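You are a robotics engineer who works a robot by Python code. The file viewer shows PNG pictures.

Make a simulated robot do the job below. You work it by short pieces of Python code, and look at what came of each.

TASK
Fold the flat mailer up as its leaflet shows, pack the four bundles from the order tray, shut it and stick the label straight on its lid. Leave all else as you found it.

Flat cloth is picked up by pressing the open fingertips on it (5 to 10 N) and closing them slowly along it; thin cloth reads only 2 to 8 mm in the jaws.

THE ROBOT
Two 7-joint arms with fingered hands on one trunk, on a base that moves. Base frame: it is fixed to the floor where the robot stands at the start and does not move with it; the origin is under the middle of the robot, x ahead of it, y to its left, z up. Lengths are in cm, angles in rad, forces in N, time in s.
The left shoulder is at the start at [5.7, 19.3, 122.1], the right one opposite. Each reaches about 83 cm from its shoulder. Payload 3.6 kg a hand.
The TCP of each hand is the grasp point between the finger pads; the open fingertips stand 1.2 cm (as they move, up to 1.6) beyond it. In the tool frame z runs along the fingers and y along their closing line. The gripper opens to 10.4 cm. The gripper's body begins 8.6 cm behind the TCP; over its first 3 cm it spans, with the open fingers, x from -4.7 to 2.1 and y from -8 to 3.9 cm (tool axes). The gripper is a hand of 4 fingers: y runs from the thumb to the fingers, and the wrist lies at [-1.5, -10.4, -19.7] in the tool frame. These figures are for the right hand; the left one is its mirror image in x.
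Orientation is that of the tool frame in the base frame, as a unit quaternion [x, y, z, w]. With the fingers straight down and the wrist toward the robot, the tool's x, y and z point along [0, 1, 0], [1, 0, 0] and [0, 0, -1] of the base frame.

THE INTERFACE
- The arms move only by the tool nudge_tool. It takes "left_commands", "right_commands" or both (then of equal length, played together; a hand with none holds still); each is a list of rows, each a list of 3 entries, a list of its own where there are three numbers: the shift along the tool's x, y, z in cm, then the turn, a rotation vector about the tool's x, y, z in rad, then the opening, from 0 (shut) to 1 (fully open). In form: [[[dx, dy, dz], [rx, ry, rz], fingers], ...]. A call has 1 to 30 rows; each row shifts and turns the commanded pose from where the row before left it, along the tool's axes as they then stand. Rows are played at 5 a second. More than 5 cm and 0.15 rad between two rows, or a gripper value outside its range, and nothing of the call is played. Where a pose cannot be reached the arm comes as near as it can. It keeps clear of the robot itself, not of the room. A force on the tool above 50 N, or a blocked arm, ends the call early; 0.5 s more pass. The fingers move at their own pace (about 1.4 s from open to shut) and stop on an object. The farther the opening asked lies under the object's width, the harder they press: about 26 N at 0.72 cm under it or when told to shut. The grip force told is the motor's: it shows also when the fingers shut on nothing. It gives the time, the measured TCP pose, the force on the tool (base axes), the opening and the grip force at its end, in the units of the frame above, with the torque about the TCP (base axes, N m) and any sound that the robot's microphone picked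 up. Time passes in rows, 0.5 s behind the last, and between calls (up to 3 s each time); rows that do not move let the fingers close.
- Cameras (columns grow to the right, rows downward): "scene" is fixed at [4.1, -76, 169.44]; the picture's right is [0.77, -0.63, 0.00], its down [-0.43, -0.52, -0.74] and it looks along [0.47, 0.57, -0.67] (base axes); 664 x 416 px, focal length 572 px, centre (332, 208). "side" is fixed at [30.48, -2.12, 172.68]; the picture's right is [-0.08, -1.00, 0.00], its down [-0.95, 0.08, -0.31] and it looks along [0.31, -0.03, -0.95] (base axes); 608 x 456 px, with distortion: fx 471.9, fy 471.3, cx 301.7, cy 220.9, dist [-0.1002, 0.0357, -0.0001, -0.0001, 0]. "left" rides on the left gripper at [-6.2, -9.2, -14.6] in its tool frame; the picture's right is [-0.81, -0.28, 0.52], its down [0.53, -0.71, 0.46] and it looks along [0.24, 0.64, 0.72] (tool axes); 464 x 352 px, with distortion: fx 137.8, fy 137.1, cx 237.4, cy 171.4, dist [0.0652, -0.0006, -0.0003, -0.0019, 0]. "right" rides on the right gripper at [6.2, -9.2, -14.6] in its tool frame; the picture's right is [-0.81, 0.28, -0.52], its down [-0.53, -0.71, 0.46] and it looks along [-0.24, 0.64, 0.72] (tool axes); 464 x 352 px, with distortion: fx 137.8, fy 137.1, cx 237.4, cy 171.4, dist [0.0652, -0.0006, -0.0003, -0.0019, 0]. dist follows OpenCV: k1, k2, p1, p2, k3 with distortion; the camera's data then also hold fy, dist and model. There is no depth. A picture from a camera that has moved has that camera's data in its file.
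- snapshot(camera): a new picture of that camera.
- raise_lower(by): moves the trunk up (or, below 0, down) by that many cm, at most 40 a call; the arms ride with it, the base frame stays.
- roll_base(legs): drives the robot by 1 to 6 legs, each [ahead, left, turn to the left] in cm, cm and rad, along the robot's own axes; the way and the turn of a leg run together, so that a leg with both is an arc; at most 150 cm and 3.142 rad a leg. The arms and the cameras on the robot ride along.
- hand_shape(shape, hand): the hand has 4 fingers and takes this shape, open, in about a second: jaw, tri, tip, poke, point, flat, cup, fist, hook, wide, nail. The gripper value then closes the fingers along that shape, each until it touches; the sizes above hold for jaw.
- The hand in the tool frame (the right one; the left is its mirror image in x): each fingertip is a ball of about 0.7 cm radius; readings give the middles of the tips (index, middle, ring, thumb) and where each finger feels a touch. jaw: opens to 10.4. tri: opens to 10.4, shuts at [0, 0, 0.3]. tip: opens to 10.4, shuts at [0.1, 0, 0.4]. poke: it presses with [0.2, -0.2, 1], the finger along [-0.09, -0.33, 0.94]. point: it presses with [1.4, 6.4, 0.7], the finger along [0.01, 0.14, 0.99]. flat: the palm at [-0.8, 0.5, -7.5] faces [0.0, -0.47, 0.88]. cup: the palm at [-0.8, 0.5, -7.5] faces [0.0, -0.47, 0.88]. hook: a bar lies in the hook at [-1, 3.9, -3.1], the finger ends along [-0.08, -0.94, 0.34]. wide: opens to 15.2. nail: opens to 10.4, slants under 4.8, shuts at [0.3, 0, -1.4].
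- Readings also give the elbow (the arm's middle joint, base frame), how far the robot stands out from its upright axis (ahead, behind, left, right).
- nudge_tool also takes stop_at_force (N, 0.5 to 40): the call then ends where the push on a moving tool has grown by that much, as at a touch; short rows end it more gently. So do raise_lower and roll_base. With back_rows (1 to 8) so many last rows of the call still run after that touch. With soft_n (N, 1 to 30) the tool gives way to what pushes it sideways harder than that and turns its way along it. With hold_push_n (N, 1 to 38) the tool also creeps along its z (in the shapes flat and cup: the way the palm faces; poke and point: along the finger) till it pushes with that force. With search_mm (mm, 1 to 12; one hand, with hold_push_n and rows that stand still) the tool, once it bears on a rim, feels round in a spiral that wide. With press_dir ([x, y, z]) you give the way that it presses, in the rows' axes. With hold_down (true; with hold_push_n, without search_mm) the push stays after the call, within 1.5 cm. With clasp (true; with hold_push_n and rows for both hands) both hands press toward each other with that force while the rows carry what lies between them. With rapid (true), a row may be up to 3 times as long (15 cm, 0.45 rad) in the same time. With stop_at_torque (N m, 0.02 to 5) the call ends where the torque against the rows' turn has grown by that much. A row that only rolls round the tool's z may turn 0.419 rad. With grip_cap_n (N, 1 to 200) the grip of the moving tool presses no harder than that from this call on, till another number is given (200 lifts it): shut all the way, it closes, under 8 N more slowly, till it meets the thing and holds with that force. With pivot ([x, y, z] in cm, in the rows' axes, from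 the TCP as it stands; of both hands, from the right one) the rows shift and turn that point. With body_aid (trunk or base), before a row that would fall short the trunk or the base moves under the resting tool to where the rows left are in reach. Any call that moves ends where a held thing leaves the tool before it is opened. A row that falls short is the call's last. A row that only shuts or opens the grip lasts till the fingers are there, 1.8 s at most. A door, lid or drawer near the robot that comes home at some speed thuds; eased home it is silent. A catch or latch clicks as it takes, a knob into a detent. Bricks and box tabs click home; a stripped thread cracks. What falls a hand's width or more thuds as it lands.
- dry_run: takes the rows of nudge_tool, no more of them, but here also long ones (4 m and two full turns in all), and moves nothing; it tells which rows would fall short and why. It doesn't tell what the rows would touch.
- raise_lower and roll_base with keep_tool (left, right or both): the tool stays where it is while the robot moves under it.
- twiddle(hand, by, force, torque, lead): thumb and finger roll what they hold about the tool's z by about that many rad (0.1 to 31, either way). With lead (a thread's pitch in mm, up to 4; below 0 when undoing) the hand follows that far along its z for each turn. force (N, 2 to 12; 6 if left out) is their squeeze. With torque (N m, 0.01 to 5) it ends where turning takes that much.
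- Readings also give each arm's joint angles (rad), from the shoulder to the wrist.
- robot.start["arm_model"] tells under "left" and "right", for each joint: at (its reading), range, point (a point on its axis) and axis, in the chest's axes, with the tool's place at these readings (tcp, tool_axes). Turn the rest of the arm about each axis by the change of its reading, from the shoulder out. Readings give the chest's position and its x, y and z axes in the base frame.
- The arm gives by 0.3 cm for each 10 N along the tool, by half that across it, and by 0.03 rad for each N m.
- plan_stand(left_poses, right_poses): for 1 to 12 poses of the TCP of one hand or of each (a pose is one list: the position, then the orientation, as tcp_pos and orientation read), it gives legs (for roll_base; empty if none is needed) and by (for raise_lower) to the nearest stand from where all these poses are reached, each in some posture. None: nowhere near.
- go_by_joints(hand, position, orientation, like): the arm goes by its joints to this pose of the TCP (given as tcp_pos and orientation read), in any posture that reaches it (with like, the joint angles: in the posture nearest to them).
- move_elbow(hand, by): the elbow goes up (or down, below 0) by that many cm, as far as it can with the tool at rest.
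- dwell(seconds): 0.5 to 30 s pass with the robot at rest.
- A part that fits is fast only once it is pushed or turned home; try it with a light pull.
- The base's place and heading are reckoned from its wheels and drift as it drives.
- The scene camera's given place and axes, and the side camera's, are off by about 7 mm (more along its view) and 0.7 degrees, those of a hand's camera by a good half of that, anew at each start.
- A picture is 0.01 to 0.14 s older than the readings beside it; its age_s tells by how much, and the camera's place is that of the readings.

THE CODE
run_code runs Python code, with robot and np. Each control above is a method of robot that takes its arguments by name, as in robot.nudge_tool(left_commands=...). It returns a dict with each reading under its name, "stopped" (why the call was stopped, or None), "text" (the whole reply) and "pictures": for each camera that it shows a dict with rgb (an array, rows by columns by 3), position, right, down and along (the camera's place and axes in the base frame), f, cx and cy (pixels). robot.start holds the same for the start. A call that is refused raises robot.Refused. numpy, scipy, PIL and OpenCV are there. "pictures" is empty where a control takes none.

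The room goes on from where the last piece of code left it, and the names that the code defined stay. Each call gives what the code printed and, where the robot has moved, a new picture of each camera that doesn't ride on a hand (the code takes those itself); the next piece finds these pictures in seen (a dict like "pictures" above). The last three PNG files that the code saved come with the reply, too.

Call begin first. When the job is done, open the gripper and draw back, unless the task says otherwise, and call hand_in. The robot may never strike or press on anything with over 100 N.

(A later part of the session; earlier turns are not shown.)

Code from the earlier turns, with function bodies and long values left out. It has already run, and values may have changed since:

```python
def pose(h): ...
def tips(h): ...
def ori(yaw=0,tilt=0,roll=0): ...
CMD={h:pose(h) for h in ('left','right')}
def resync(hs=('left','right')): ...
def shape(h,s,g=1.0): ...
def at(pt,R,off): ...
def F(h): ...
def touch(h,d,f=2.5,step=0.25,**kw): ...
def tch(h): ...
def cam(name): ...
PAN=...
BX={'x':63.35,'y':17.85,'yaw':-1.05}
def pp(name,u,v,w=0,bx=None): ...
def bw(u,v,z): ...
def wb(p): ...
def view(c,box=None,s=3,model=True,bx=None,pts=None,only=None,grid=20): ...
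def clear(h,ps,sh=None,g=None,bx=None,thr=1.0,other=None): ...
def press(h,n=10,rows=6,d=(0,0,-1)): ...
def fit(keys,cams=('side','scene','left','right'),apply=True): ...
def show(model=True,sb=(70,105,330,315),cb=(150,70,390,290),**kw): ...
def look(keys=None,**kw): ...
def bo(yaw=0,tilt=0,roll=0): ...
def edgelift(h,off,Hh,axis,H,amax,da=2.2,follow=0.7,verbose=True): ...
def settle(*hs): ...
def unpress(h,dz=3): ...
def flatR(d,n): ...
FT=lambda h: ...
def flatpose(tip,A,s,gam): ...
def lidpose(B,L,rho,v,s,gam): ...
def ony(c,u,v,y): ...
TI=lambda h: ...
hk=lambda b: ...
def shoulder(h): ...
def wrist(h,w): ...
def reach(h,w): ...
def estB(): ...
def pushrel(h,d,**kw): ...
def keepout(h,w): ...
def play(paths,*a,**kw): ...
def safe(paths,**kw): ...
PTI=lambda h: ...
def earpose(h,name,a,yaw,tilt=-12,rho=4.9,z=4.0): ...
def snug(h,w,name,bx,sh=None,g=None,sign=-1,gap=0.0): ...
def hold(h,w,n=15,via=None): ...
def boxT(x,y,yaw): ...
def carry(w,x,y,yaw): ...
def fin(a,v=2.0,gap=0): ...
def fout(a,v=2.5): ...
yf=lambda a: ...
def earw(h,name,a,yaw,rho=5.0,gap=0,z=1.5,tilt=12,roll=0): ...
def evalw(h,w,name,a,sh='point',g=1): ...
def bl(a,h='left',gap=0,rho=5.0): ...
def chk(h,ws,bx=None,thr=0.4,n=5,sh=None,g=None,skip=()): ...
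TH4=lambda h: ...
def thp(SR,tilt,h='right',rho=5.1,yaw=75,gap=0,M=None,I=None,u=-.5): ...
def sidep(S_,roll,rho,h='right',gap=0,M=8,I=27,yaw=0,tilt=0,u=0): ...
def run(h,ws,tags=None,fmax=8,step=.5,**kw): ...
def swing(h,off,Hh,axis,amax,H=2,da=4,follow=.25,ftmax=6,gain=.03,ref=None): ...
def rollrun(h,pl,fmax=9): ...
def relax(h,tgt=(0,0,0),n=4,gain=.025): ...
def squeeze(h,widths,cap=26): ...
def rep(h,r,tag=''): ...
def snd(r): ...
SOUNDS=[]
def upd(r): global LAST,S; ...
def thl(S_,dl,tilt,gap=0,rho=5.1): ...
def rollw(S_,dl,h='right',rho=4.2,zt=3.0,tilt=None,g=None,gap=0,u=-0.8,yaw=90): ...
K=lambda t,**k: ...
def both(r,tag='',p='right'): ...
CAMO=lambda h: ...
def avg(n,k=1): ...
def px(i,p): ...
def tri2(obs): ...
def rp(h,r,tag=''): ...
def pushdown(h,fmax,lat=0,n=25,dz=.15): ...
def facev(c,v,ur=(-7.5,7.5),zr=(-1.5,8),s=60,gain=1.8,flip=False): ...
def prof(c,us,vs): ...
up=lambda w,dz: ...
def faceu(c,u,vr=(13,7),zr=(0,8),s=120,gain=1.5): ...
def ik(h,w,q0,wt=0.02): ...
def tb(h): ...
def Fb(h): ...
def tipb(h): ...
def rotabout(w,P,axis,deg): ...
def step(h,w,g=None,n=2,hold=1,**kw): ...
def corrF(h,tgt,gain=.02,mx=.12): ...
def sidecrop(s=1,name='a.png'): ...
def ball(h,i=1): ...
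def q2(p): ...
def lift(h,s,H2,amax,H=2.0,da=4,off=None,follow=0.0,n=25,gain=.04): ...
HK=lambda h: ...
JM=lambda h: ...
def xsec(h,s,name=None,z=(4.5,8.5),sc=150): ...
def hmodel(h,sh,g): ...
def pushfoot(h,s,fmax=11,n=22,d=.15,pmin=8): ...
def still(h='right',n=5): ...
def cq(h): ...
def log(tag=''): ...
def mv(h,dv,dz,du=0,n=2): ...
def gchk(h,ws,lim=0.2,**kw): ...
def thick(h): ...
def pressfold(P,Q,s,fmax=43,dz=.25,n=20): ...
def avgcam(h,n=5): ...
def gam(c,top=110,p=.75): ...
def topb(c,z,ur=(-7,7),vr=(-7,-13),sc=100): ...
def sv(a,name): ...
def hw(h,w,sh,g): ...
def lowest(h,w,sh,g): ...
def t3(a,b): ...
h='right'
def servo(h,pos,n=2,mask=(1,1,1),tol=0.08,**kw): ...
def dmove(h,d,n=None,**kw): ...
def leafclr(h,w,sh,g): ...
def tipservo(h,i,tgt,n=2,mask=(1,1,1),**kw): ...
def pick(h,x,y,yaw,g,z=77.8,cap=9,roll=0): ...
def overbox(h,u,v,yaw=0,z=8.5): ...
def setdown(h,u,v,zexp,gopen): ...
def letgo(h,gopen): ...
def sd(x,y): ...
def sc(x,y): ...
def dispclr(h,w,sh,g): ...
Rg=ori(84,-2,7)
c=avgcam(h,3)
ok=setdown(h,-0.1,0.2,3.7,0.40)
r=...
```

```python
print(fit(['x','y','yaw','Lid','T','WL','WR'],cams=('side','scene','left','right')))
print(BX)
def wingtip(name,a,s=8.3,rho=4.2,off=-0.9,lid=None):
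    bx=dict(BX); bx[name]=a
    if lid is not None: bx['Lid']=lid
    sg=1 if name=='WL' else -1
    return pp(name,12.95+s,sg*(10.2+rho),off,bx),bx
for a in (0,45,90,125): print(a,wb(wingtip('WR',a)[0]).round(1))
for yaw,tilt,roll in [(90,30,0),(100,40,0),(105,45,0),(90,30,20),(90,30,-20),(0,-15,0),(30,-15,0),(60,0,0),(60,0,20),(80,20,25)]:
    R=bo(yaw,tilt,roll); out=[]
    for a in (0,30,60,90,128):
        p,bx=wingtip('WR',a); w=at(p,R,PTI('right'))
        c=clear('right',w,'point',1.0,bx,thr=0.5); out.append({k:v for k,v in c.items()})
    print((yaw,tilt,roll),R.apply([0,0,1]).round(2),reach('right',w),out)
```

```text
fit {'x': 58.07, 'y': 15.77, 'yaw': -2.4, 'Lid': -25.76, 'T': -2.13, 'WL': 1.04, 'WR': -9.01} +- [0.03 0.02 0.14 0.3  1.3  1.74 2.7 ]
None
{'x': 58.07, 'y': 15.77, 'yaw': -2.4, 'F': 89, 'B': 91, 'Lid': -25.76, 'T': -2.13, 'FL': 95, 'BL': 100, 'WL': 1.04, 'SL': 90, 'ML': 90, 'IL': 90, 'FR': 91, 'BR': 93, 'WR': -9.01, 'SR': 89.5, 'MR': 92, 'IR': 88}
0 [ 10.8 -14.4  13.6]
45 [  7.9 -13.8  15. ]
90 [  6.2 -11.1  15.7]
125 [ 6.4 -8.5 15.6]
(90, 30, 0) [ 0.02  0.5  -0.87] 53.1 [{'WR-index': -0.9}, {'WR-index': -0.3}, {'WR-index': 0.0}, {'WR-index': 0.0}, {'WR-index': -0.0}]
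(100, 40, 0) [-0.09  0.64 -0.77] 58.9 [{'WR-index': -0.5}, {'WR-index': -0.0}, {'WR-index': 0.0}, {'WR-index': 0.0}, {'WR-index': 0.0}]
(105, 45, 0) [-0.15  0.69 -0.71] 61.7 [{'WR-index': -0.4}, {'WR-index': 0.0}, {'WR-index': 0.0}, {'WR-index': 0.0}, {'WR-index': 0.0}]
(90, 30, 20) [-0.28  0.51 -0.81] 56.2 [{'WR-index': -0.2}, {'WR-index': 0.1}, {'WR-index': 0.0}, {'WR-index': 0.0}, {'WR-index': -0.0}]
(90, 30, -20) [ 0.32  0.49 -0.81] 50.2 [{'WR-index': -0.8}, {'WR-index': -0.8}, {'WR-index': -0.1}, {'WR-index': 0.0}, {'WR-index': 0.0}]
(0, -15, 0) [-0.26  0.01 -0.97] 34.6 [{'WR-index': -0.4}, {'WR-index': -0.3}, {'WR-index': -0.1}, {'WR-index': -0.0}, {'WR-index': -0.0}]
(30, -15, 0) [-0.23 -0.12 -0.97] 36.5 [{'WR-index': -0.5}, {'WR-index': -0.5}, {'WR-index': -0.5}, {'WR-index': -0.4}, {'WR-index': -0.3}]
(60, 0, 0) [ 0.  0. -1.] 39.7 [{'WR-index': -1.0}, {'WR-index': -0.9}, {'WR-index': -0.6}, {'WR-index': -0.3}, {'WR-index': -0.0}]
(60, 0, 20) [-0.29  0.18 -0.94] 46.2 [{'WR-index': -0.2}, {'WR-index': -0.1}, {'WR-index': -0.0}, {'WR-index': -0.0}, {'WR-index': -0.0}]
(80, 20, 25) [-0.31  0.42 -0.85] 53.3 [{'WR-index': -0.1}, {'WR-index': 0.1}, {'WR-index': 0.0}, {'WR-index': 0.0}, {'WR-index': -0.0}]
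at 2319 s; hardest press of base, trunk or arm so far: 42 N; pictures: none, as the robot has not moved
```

```python
L='left'
r=step(L,CMD[L],g=0.12,n=2)
wa=(bw(-3,22,15),bo(-40,25)); wb1=(bw(-1,8,13),bo(-80,0)); wc=(bw(-0.3,2,11),bo(-80,0)); wd=(bw(-0.3,2,5.6),bo(-80,0))
print(chk(L,[wa,wb1,wc,wd],g=0.12),[reach(L,w) for w in (wa,wb1,wc,wd)])
p,R=CMD[L]
r=safe({L:[(p+np.array([-2,0,4.]),R),wa,wb1,wc,wd]},step=3)
servo(L,wd[0],n=1)
r=touch(L,(0,0,-2),f=3); print(r['stopped'],tipb(L),tb(L))
r=press(L,14); print(Fb(L),tipb(L),tb(L))
```

```text
{} [32.9, 39.6, 41.5, 43.8]
stopped in row 6 (left hand): the force on the tool changed by as much as was asked; the commanded pose now lies on the row's line, as far along as the tool got [[-0.51, 0.71, 4.49], [1.13, 0.87, 4.52], [2.71, 1.11, 4.95], [-0.47, 3.37, 4.57]] [None, None, None, [-0.79, 3.7, 3.6]]
[-0.5  1.6 13.4] [[-0.62, 1.07, 4.27], [1.02, 1.23, 4.29], [2.69, 1.23, 4.6], [-0.5, 2.96, 4.57]] [[-0.91, 1.0, 3.45], [0.7, 1.41, 3.52], None, [-0.8, 3.24, 3.47]]
at 2329 s; hardest press of base, trunk or arm so far: 42 N; pictures: scene, side
```

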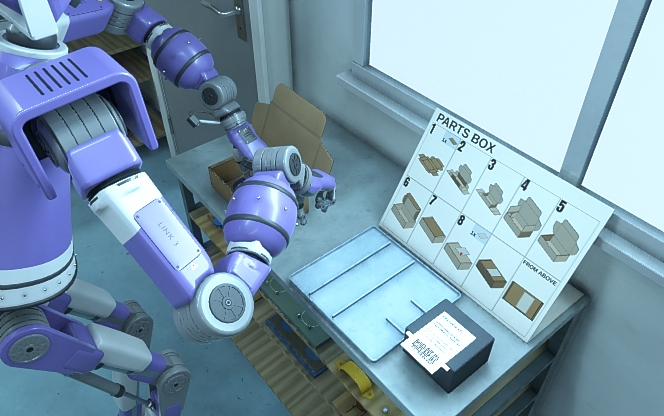

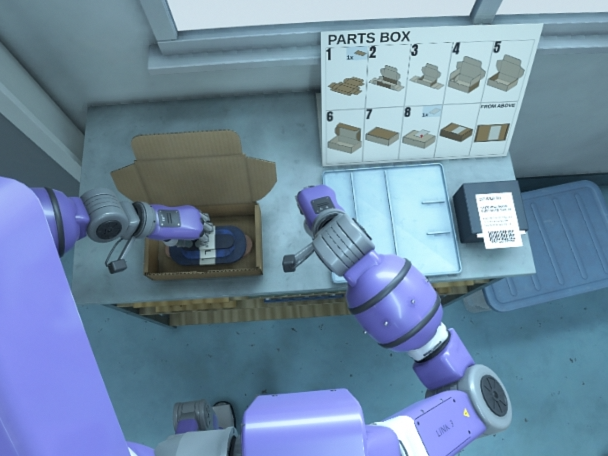

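```python
h='right'
r=safe({h:[(np.array([60.,-14,92]),ori(30,5,5))]},step=3)
shape(h,'point',1.0)
Rw=bo(75,15,22)
p0,_=wingtip('WR',BX['WR'],rho=8.5,off=-2.4); p1,_=wingtip('WR',BX['WR'],rho=4.2,off=-2.2)
w0=at(p0,Rw,PTI(h)); w1=at(p1,Rw,PTI(h)); wm=(w0[0]+np.array([-1,-2,1.]),Rw)
print(chk(h,[wm,w0,w1],sh='point',g=1.0,thr=1.5),reach(h,w0),reach(h,w1),leafclr(h,w0,'point',1.0))
r=safe({h:[wm,w0]},step=2.5)
r=safe({h:[w1]},step=1,stop_at_force=3); print(r['stopped'],tipb(h)[0],Fb(h))
look()
```

```text
{'WR-index': (0.9, 2), 'WR-thumb': (1.0, 2)} 61.1 59.0 (np.float64(5.3), 'mid')
  ! off right 2.54 0.008
L [58.05 17.77 80.83] F [ 0.7  0.2 13.6] T [0.   0.07 0.  ] w 1.4 g 4.8 q [ 1.79  0.55 -2.08  1.67  1.66 -0.37 -0.46]
R [ 68.22 -10.78  87.67] F [-0.4 -1.3  0.7] T [ 0.01  0.01 -0.02] w 9.61 g 0.0 q [ 1.48  0.48 -0.43  0.23  1.51 -1.71 -1.51]
Traceback (most recent call last):
  File "code255", line 8, in <module>
    r=safe({h:[wm,w0]},step=2.5)
  File "code50", line 24, in safe
    if r.get('bad'): brief(r); raise RuntimeError('stopped '+str(r['stopped']))
                               ^^^^^^^^^^^^^^^^^^^^^^^^^^^^^^^^^^^^^^^^^^^^^^^^
RuntimeError: stopped None
at 2335 s; hardest press of base, trunk or arm so far: 42 N; pictures: scene, side
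```

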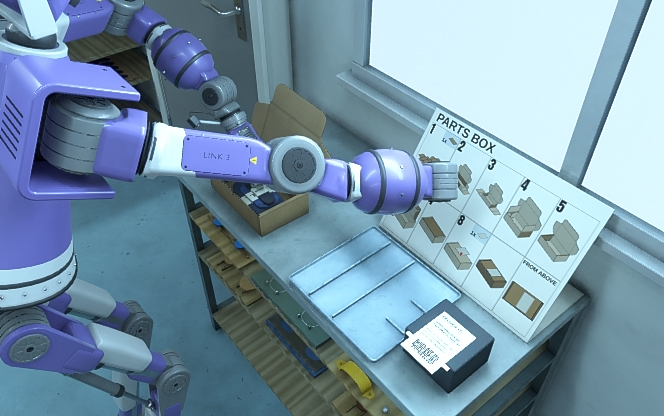

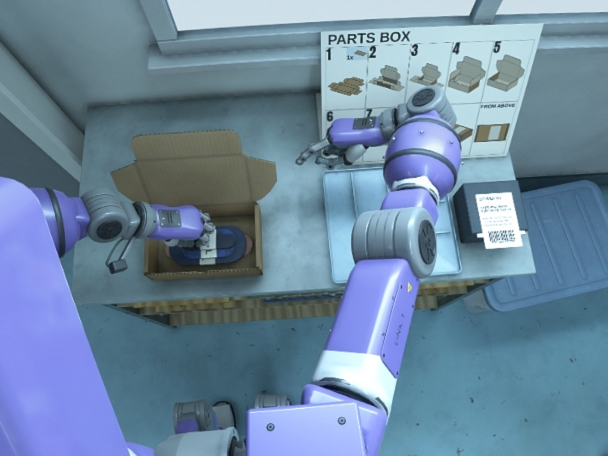

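```python
resync(('right',))
print(CMD[h][0],pose(h)[0])
for o in [(55,0,22),(45,-5,20),(35,-10,18),(60,5,20)]:
    R=bo(*o); out=[]
    for a in (-9,30,60,90,128):
        p,bx=wingtip('WR',a); w=at(p,R,PTI(h))
        out.append((clear(h,w,'point',1.0,bx,thr=0.6),reach(h,w)))
    print(o,R.apply([0,0,1]).round(2),reach(h,at(p0,R,PTI(h))),out)
```

```text
[ 68.22 -10.78  87.67] [ 68.22 -10.78  87.67]
(55, 0, 22) [-0.3   0.23 -0.93] 55.3 [({'WR-index': -0.2}, 52.0), ({'WR-index': 0.0}, 49.3), ({'WR-index': 0.1}, 47.2), ({'WR-index': 0.0}, 45.7), ({'WR-index': -0.0}, 45.5)]
(45, -5, 20) [-0.29  0.19 -0.94] 52.2 [({'WR-index': -0.2}, 49.0), ({'WR-index': 0.0}, 46.3), ({'WR-index': 0.1}, 44.2), ({'WR-index': 0.0}, 42.8), ({'WR-index': -0.0}, 42.6)]
(35, -10, 18) [-0.31  0.16 -0.94] 49.7 [({'WR-index': -0.2}, 46.6), ({'WR-index': 0.0}, 43.9), ({'WR-index': 0.1}, 41.8), ({'WR-index': 0.0}, 40.5), ({'WR-index': -0.0}, 40.4)]
(60, 5, 20) [-0.24  0.26 -0.94] 55.8 [({'WR-index': -0.4}, 52.5), ({'WR-index': -0.1}, 49.8), ({'WR-index': 0.0}, 47.7), ({'WR-index': 0.0}, 46.2), ({'WR-index': -0.0}, 45.9)]
at 2335 s; hardest press of base, trunk or arm so far: 42 N; pictures: none, as the robot has not moved
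```

```python
Rw=bo(45,-5,20)
w0=at(p0,Rw,PTI(h)); w1=at(p1,Rw,PTI(h)); wm=(w0[0]+np.array([-1,-2,1.]),Rw)
print(chk(h,[wm,w0,w1],sh='point',g=1.0,thr=1.5),reach(h,w0),reach(h,w1),leafclr(h,w0,'point',1.0))
r=safe({h:[wm,w0]},step=2.0)
r=safe({h:[w1]},step=1,stop_at_force=3); print(r['stopped'],tipb(h)[0],wb(p1),Fb(h))
look()
```

```text
{'WR-thumb': (-0.1, 2), 'WR-index': (0.9, 2)} 52.2 50.2 (np.float64(7.84), 'mid')
None [12.76, -14.19, 12.74] [ 12.59 -14.    12.8 ] [-0.4 -0.1 -0.1]
at 2340 s; hardest press of base, trunk or arm so far: 42 N; pictures: scene, side, a.png, b.png
```

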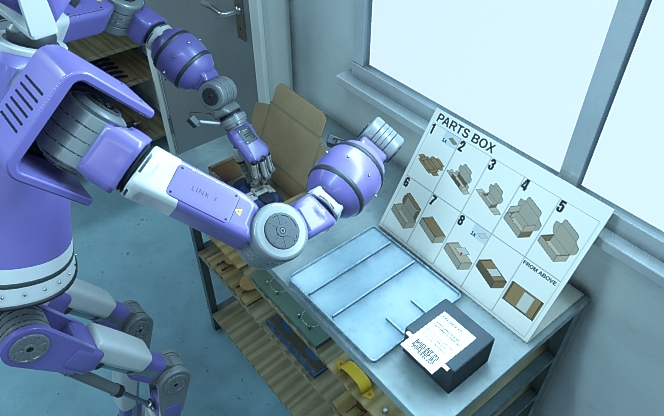

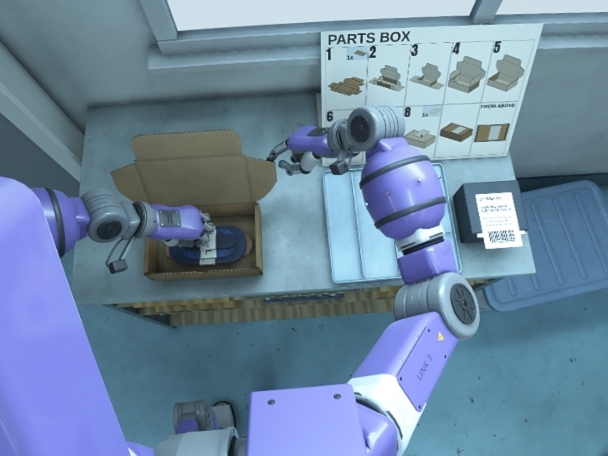

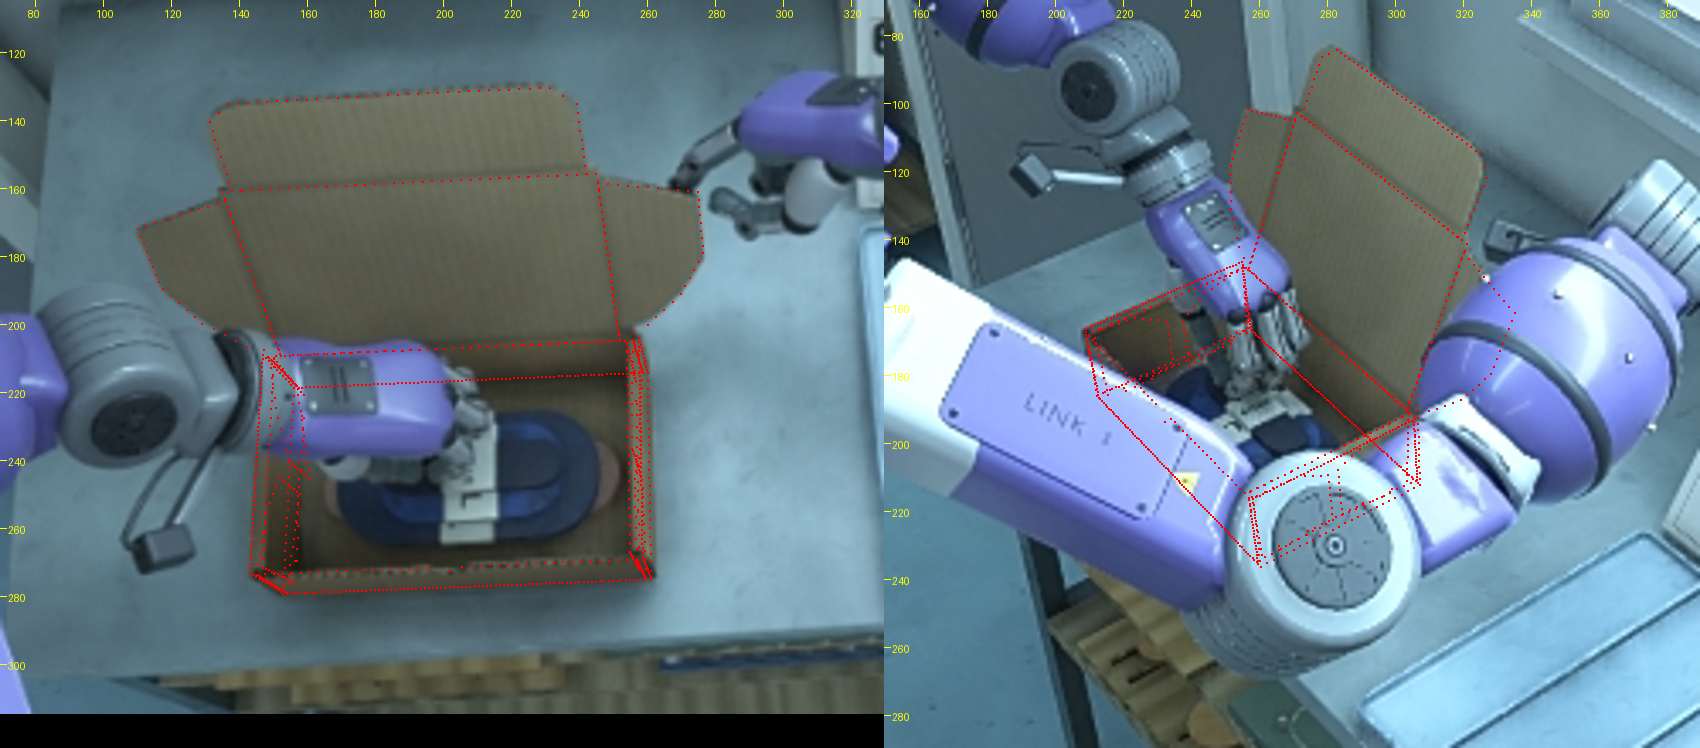

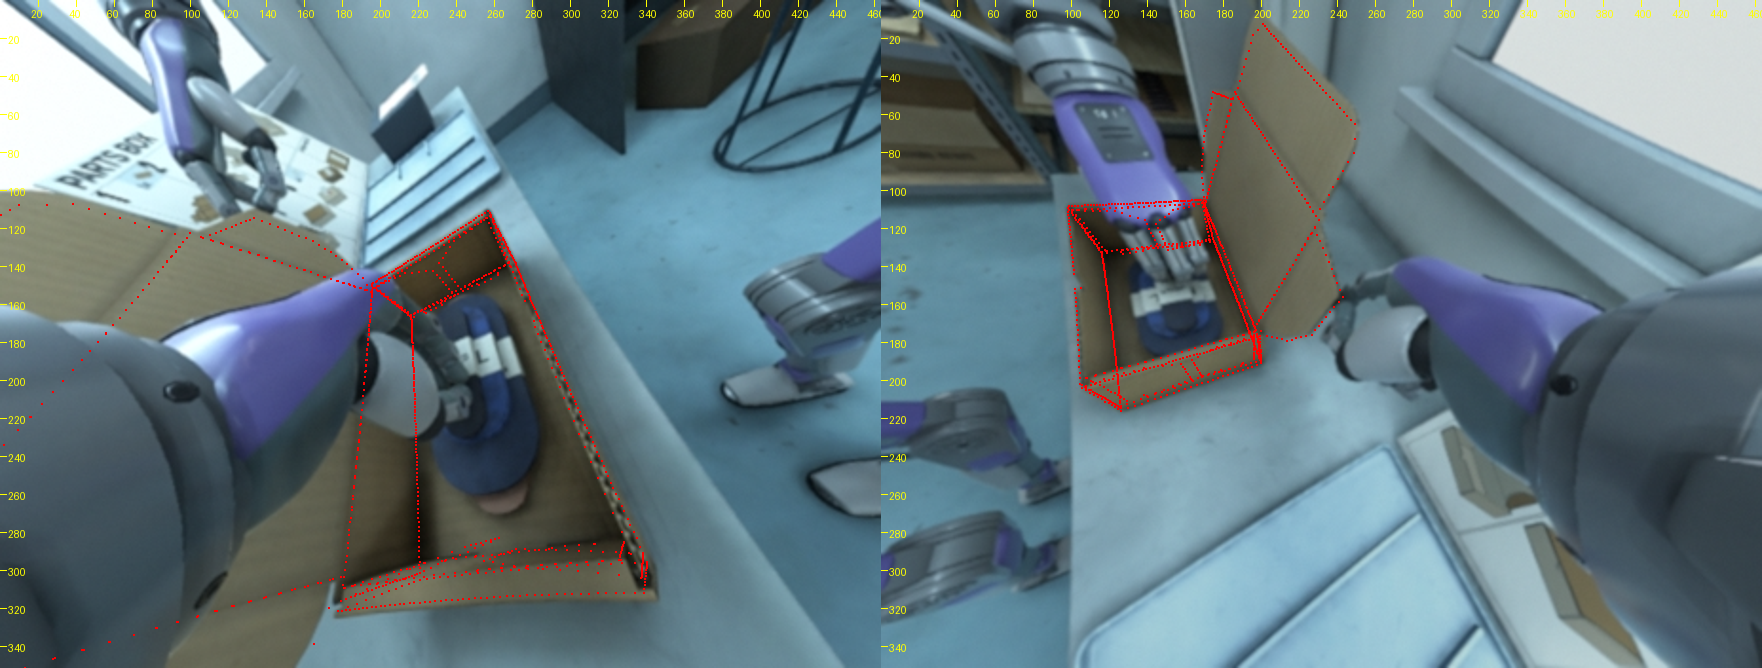

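```python
def wingarc(h,name,R,a0,a1,lid0,lid1,da=6,rho=4.2,s=8.3,off=-0.9,f=8):
    n=max(2,int(np.ceil(abs(a1-a0)/da)))
    ws=[at(wingtip(name,a0+(a1-a0)*k/n,s=s,rho=rho,off=off,lid=lid0+(lid1-lid0)*k/n)[0],R,PTI(h)) for k in range(0,n+1)]
    r=play({h:ws},step=0.6,stop_at_force=f)
    print('arc',a1,r['stopped'],tipb(h)[0],Fb(h),tb(h),SOUNDS)
    return r
L0=BX['Lid']
r=wingarc(h,'WR',Rw,-9,40,L0,L0)
fit(['Lid','WR'],cams=('side','right','left'))
look()
```

```text
> right joints allow a turn about the tool's z of: [3.665, -1.396] | hardest press of base, trunk or arm so far: 42 N
arc 40 None [8.23, -14.32, 14.62] [0.9 0.  0.2] [[7.71, -14.2, 14.77], None, None, None] []
fit {'Lid': -26.13, 'WR': -13.69} +- [0.3  4.98]
at 2343 s; hardest press of base, trunk or arm so far: 42 N; pictures: scene, side, a.png, b.png
```

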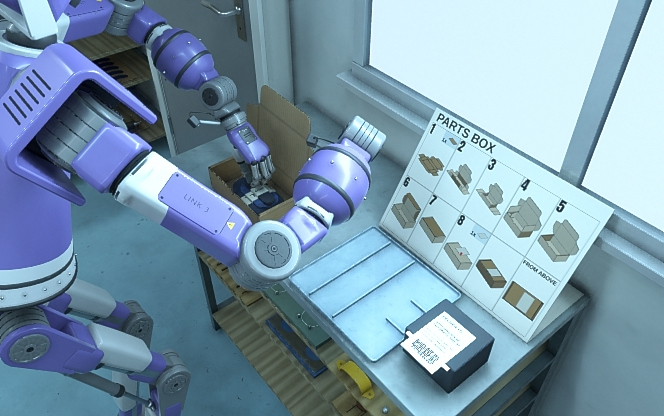

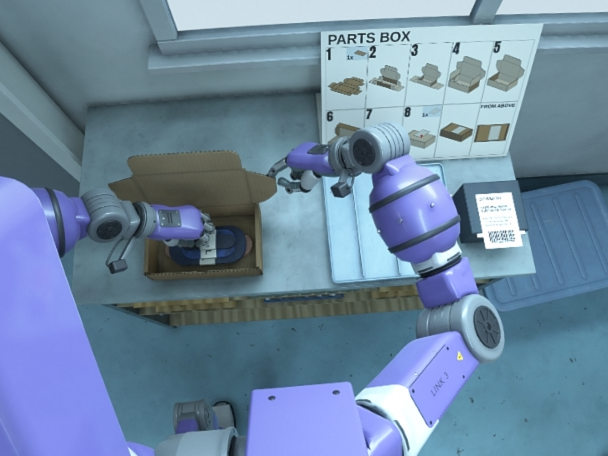

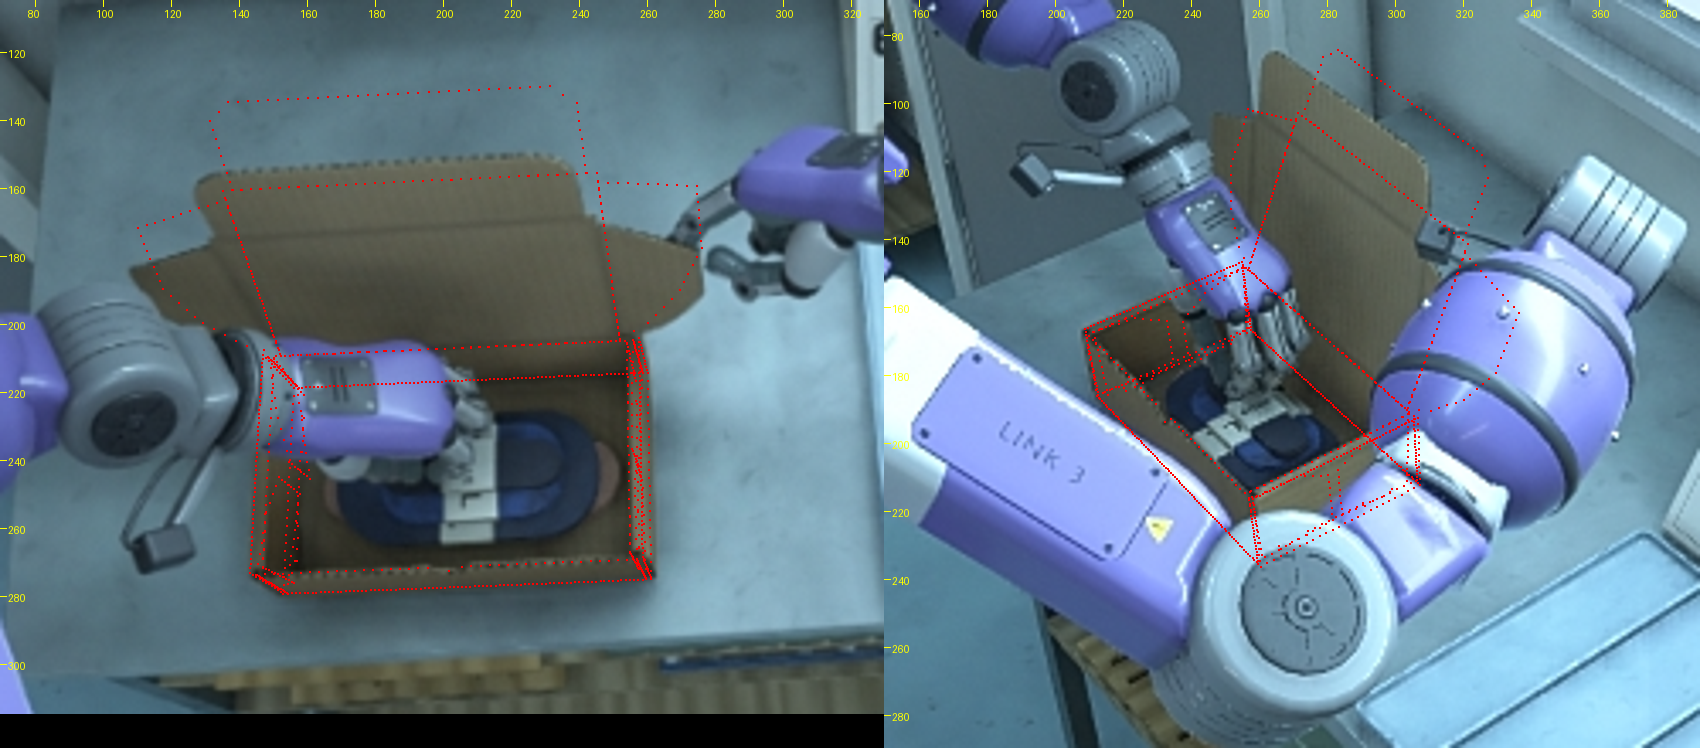

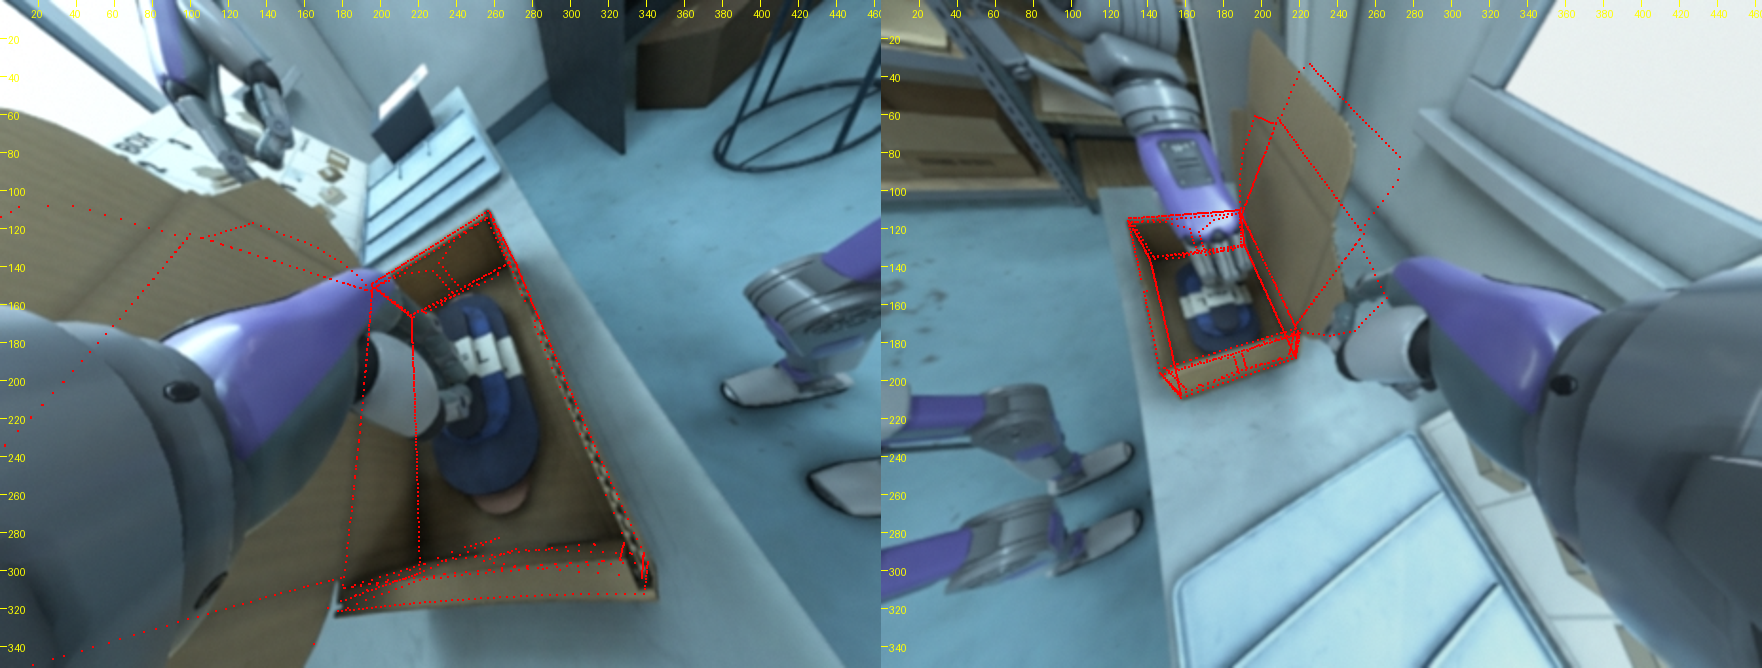

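```python
BX['Lid']=-7; BX['WR']=8
fit(['Lid','WR'],cams=('side','right','left','scene'))
for lid in (0,5,10,15,20):
    bx=dict(BX); bx['Lid']=lid
    print(lid,{k:v for k,v in clear('left',pose('left'),'jaw',0.12,bx,thr=2).items() if k[:2] in('Li','T-','WL')})
for o in [(60,15,0),(60,10,5),(75,20,0)]:
    R=bo(*o); out=[]
    for a in (10,30,60,90,128):
        p,bx=wingtip('WR',a,lid=10); w=at(p,R,PTI(h))
        out.append((clear(h,w,'point',1.0,bx,thr=0.8,other=None),reach(h,w)))
    print(o,out)
show()
```

```text
fit {'Lid': -10.61, 'WR': 1.06} +- [0.24 3.65]
0 {'Lid-palm': 2.0, 'Lid-mid': 1.5}
5 {'Lid-palm': 1.2, 'Lid-mid': 0.9, 'Lid-wrist': 1.5, 'T-wrist': 1.1, 'WL-wrist': 1.8}
10 {'Lid-palm': 0.5, 'Lid-mid': 0.3, 'Lid-wrist': 0.5, 'T-palm': 1.2, 'T-wrist': -0.3, 'WL-palm': 1.7, 'WL-wrist': 0.9}
15 {'Lid-palm': -0.4, 'Lid-mid': -0.3, 'Lid-wrist': -0.5, 'T-palm': 0.4, 'T-wrist': -1.6, 'WL-palm': 1.1, 'WL-wrist': 0.2}
20 {'Lid-palm': -1.4, 'Lid-mid': -0.9, 'Lid-wrist': -1.6, 'T-palm': -0.3, 'T-wrist': -2.7, 'WL-palm': 0.7, 'WL-wrist': -0.5}
(60, 15, 0) [({'WR-index': 0.1}, 41.1), ({'WR-index': 0.1}, 40.0), ({'WR-index': 0.1}, 38.2), ({'WR-index': 0.0}, 36.8), ({'WR-index': -0.1}, 36.3)]
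(60, 10, 5) [({'WR-thumb': 0.7, 'WR-index': 0.1}, 42.0), ({'WR-index': 0.1}, 40.8), ({'WR-index': 0.1}, 39.0), ({'WR-index': 0.0}, 37.6), ({'WR-index': -0.3}, 37.1)]
(75, 20, 0) [({'WR-index': 0.1}, 47.1), ({'WR-index': 0.1}, 45.9), ({'WR-index': 0.0}, 44.1), ({'WR-index': 0.0}, 42.7), ({'WR-index': -0.0}, 42.1)]
at 2343 s; hardest press of base, trunk or arm so far: 42 N; pictures: a.png, b.png
```

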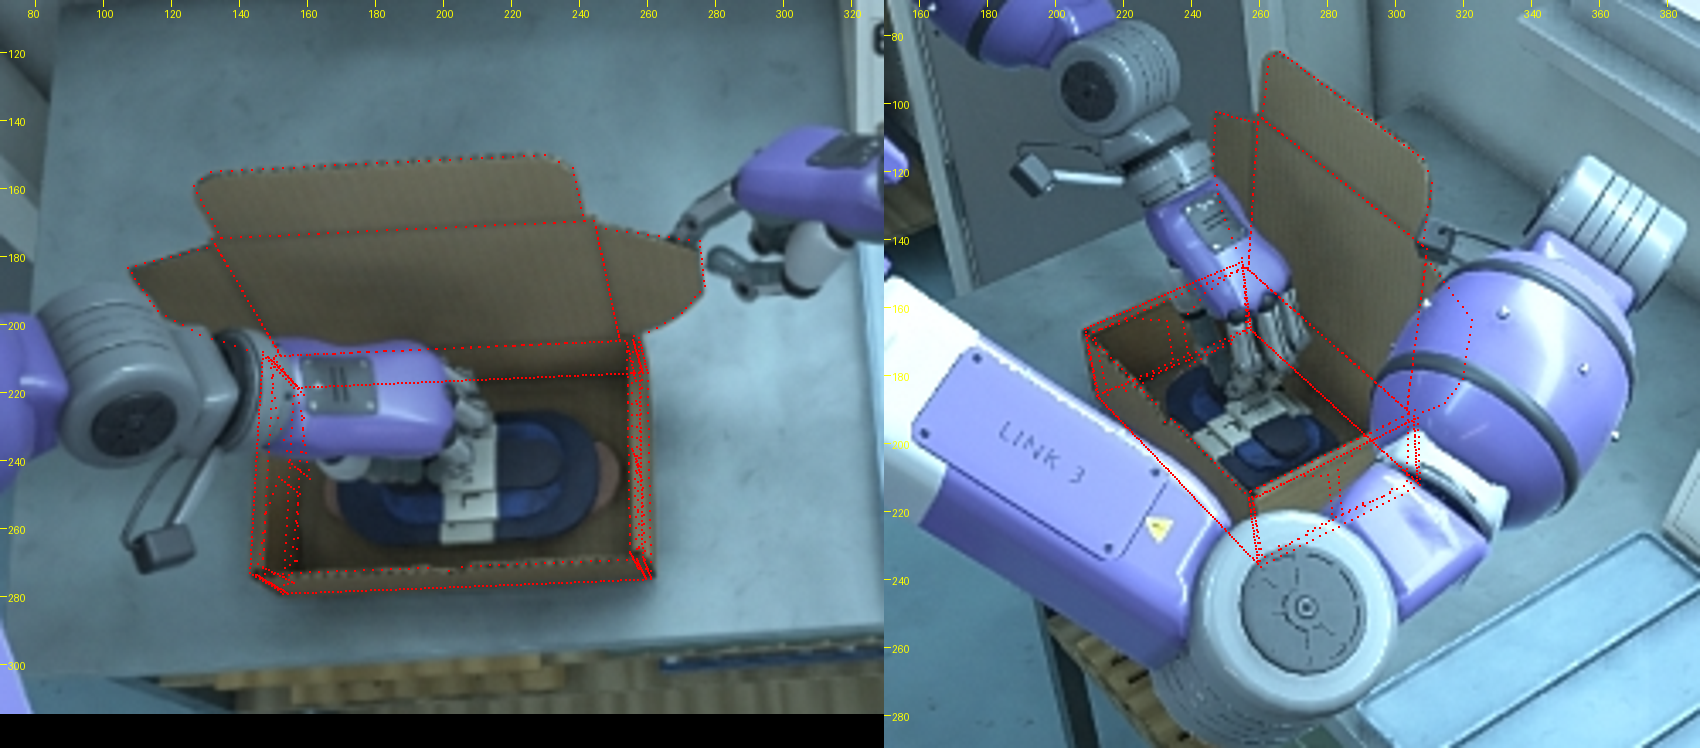

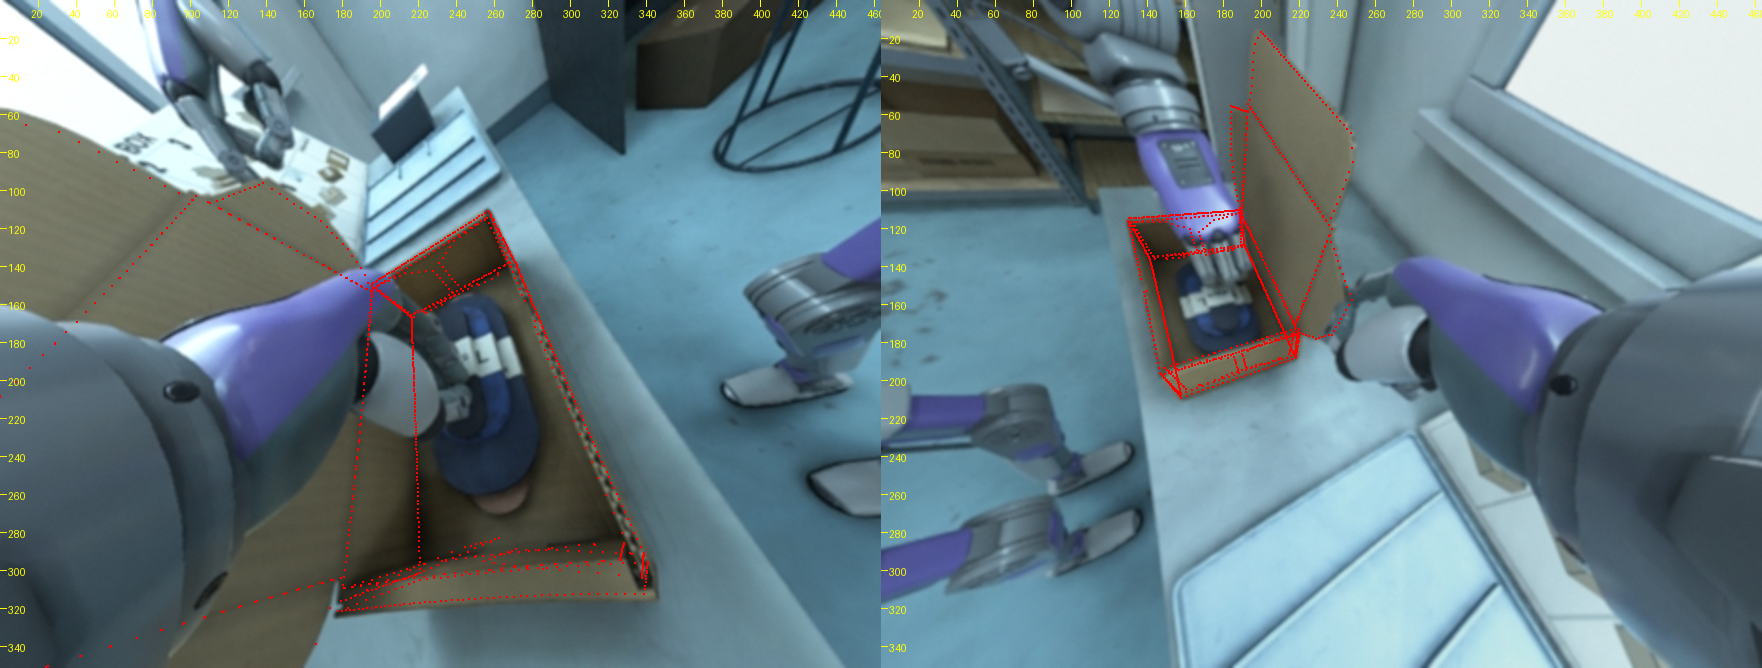

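```python
from scipy.spatial.transform import Slerp, Rotation as Rot
def wingarc(h,name,R0,R1,a0,a1,lid0,lid1,n=None,rho=4.2,s=8.3,off=-0.9,f=8):
    if n is None: n=max(2,int(np.ceil(max(abs(a1-a0)/6,abs(lid1-lid0)/3))))
    sl=Slerp([0,1],Rot.concatenate([R0,R1]))
    ws=[at(wingtip(name,a0+(a1-a0)*k/n,s=s,rho=rho,off=off,lid=lid0+(lid1-lid0)*k/n)[0],sl(k/n),PTI(h)) for k in range(1,n+1)]
    r=play({h:ws},step=1.0,stop_at_force=f)
    print('arc',a1,r['stopped'],tipb(h)[0],Fb(h),tb(h),SOUNDS)
    return r
Rw2=bo(65,15,3)
r=wingarc(h,'WR',Rw,Rw2,2,6,-10.6,9,n=9)
if not r['stopped']: r=wingarc(h,'WR',Rw2,Rw2,6,55,9,10)
BX['Lid']=10;BX['WR']=55
fit(['Lid','WR','T'],cams=('side','right','left','scene'))
print(Fb('left'),tb('left'))
show()
```

```text
> right joints allow a turn about the tool's z of: [2.269, -2.443] | hardest press of base, trunk or arm so far: 42 N
arc 6 None [5.6, -14.84, 14.58] [1.  0.8 0.5] [[5.09, -14.68, 14.67], None, None, None] []
  > right joints allow a turn about the tool's z of: [2.618, -2.793] | hardest press of base, trunk or arm so far: 42 N
arc 55 None [2.12, -13.54, 14.05] [ 2.  -1.8 -0.1] [[1.99, -12.75, 13.61], None, None, None] []
fit {'Lid': -9.3, 'WR': -3.59, 'T': 1.16} +- [1.06 5.92 5.24]
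[ 0.4  0.2 14.4] [[-0.91, 0.97, 3.62], [0.64, 1.34, 3.67], None, [-0.84, 2.72, 3.59]]
at 2347 s; hardest press of base, trunk or arm so far: 42 N; pictures: scene, side, a.png, b.png
```

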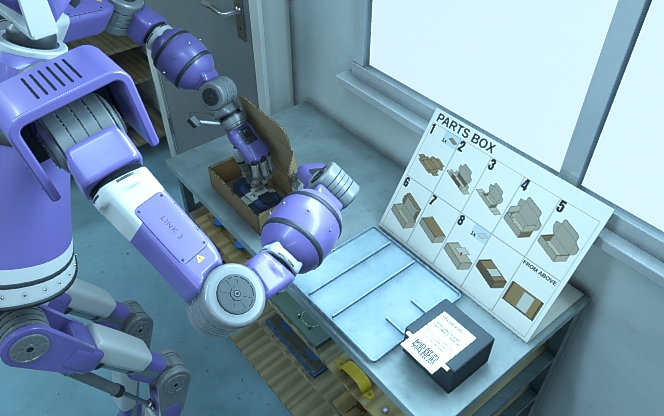

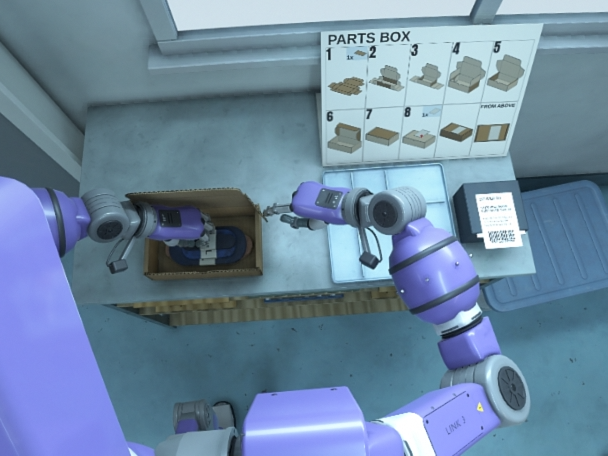

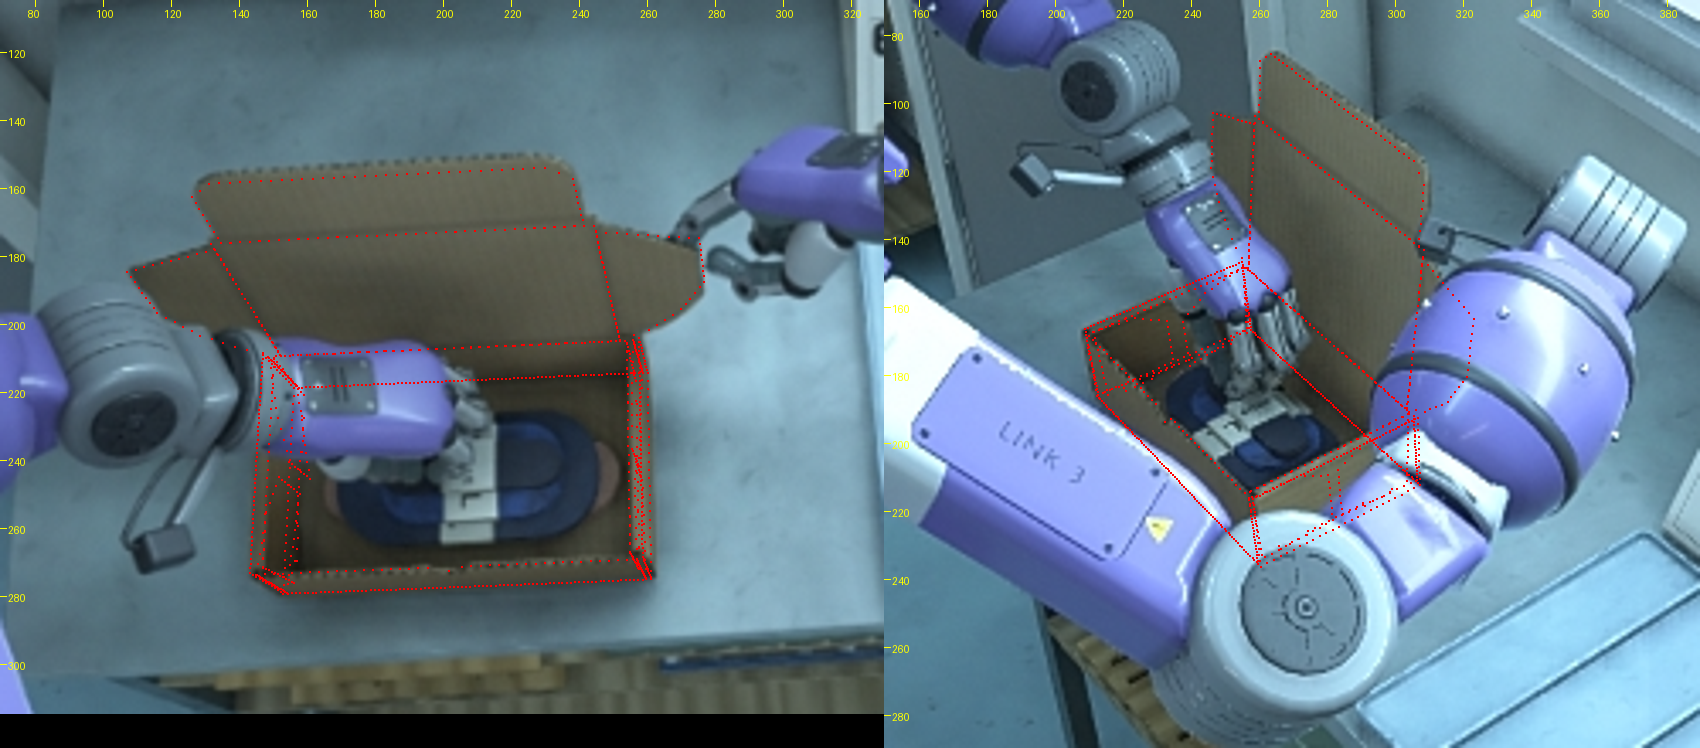

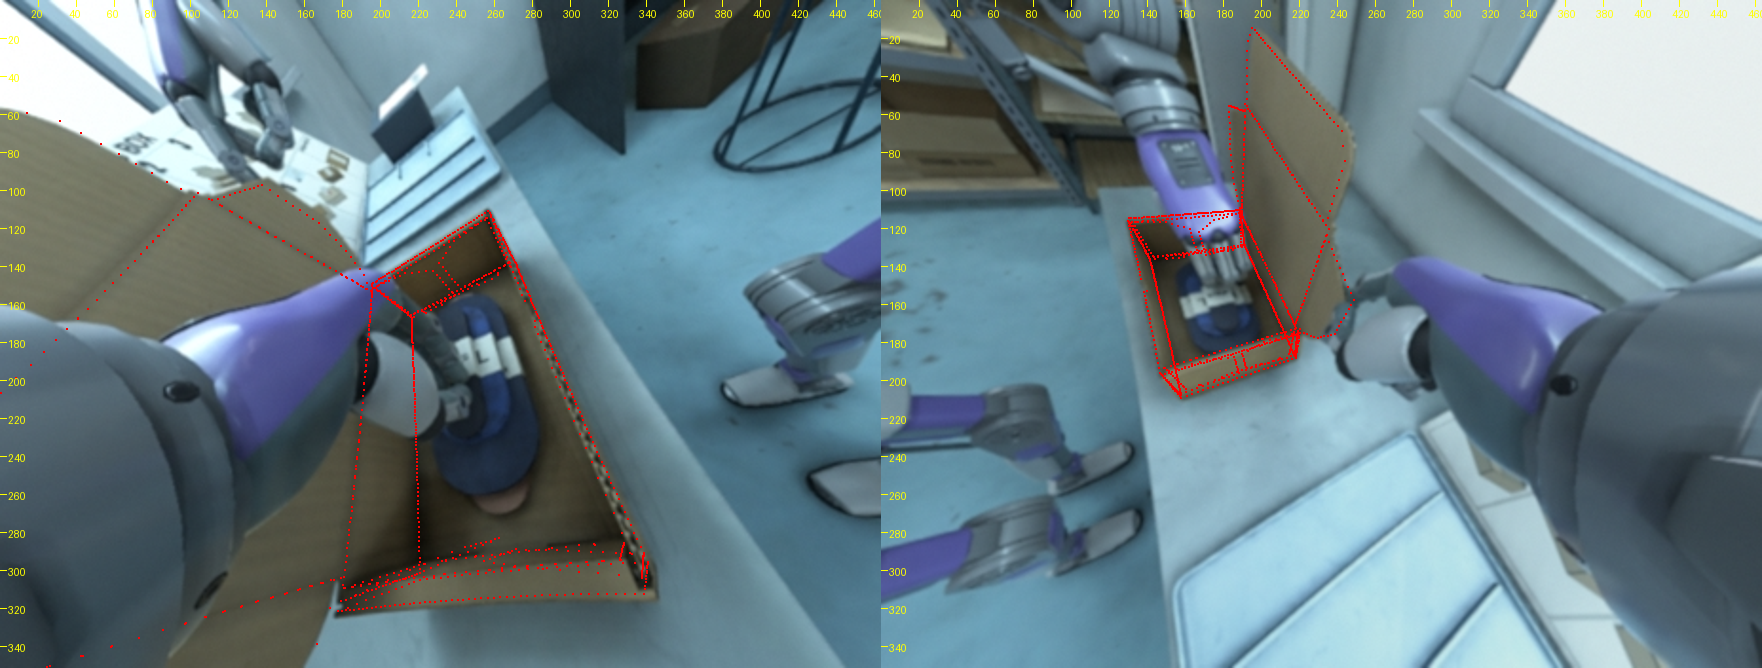

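```python
BX['Lid']=10;BX['WR']=55;BX['T']=-2
look(['Lid','WR','T'])
```

```text
fit {'Lid': 11.0, 'WR': 48.99, 'T': -2.06} +- [0.27 7.88 0.77]
at 2347 s; hardest press of base, trunk or arm so far: 42 N; pictures: a.png, b.png
```

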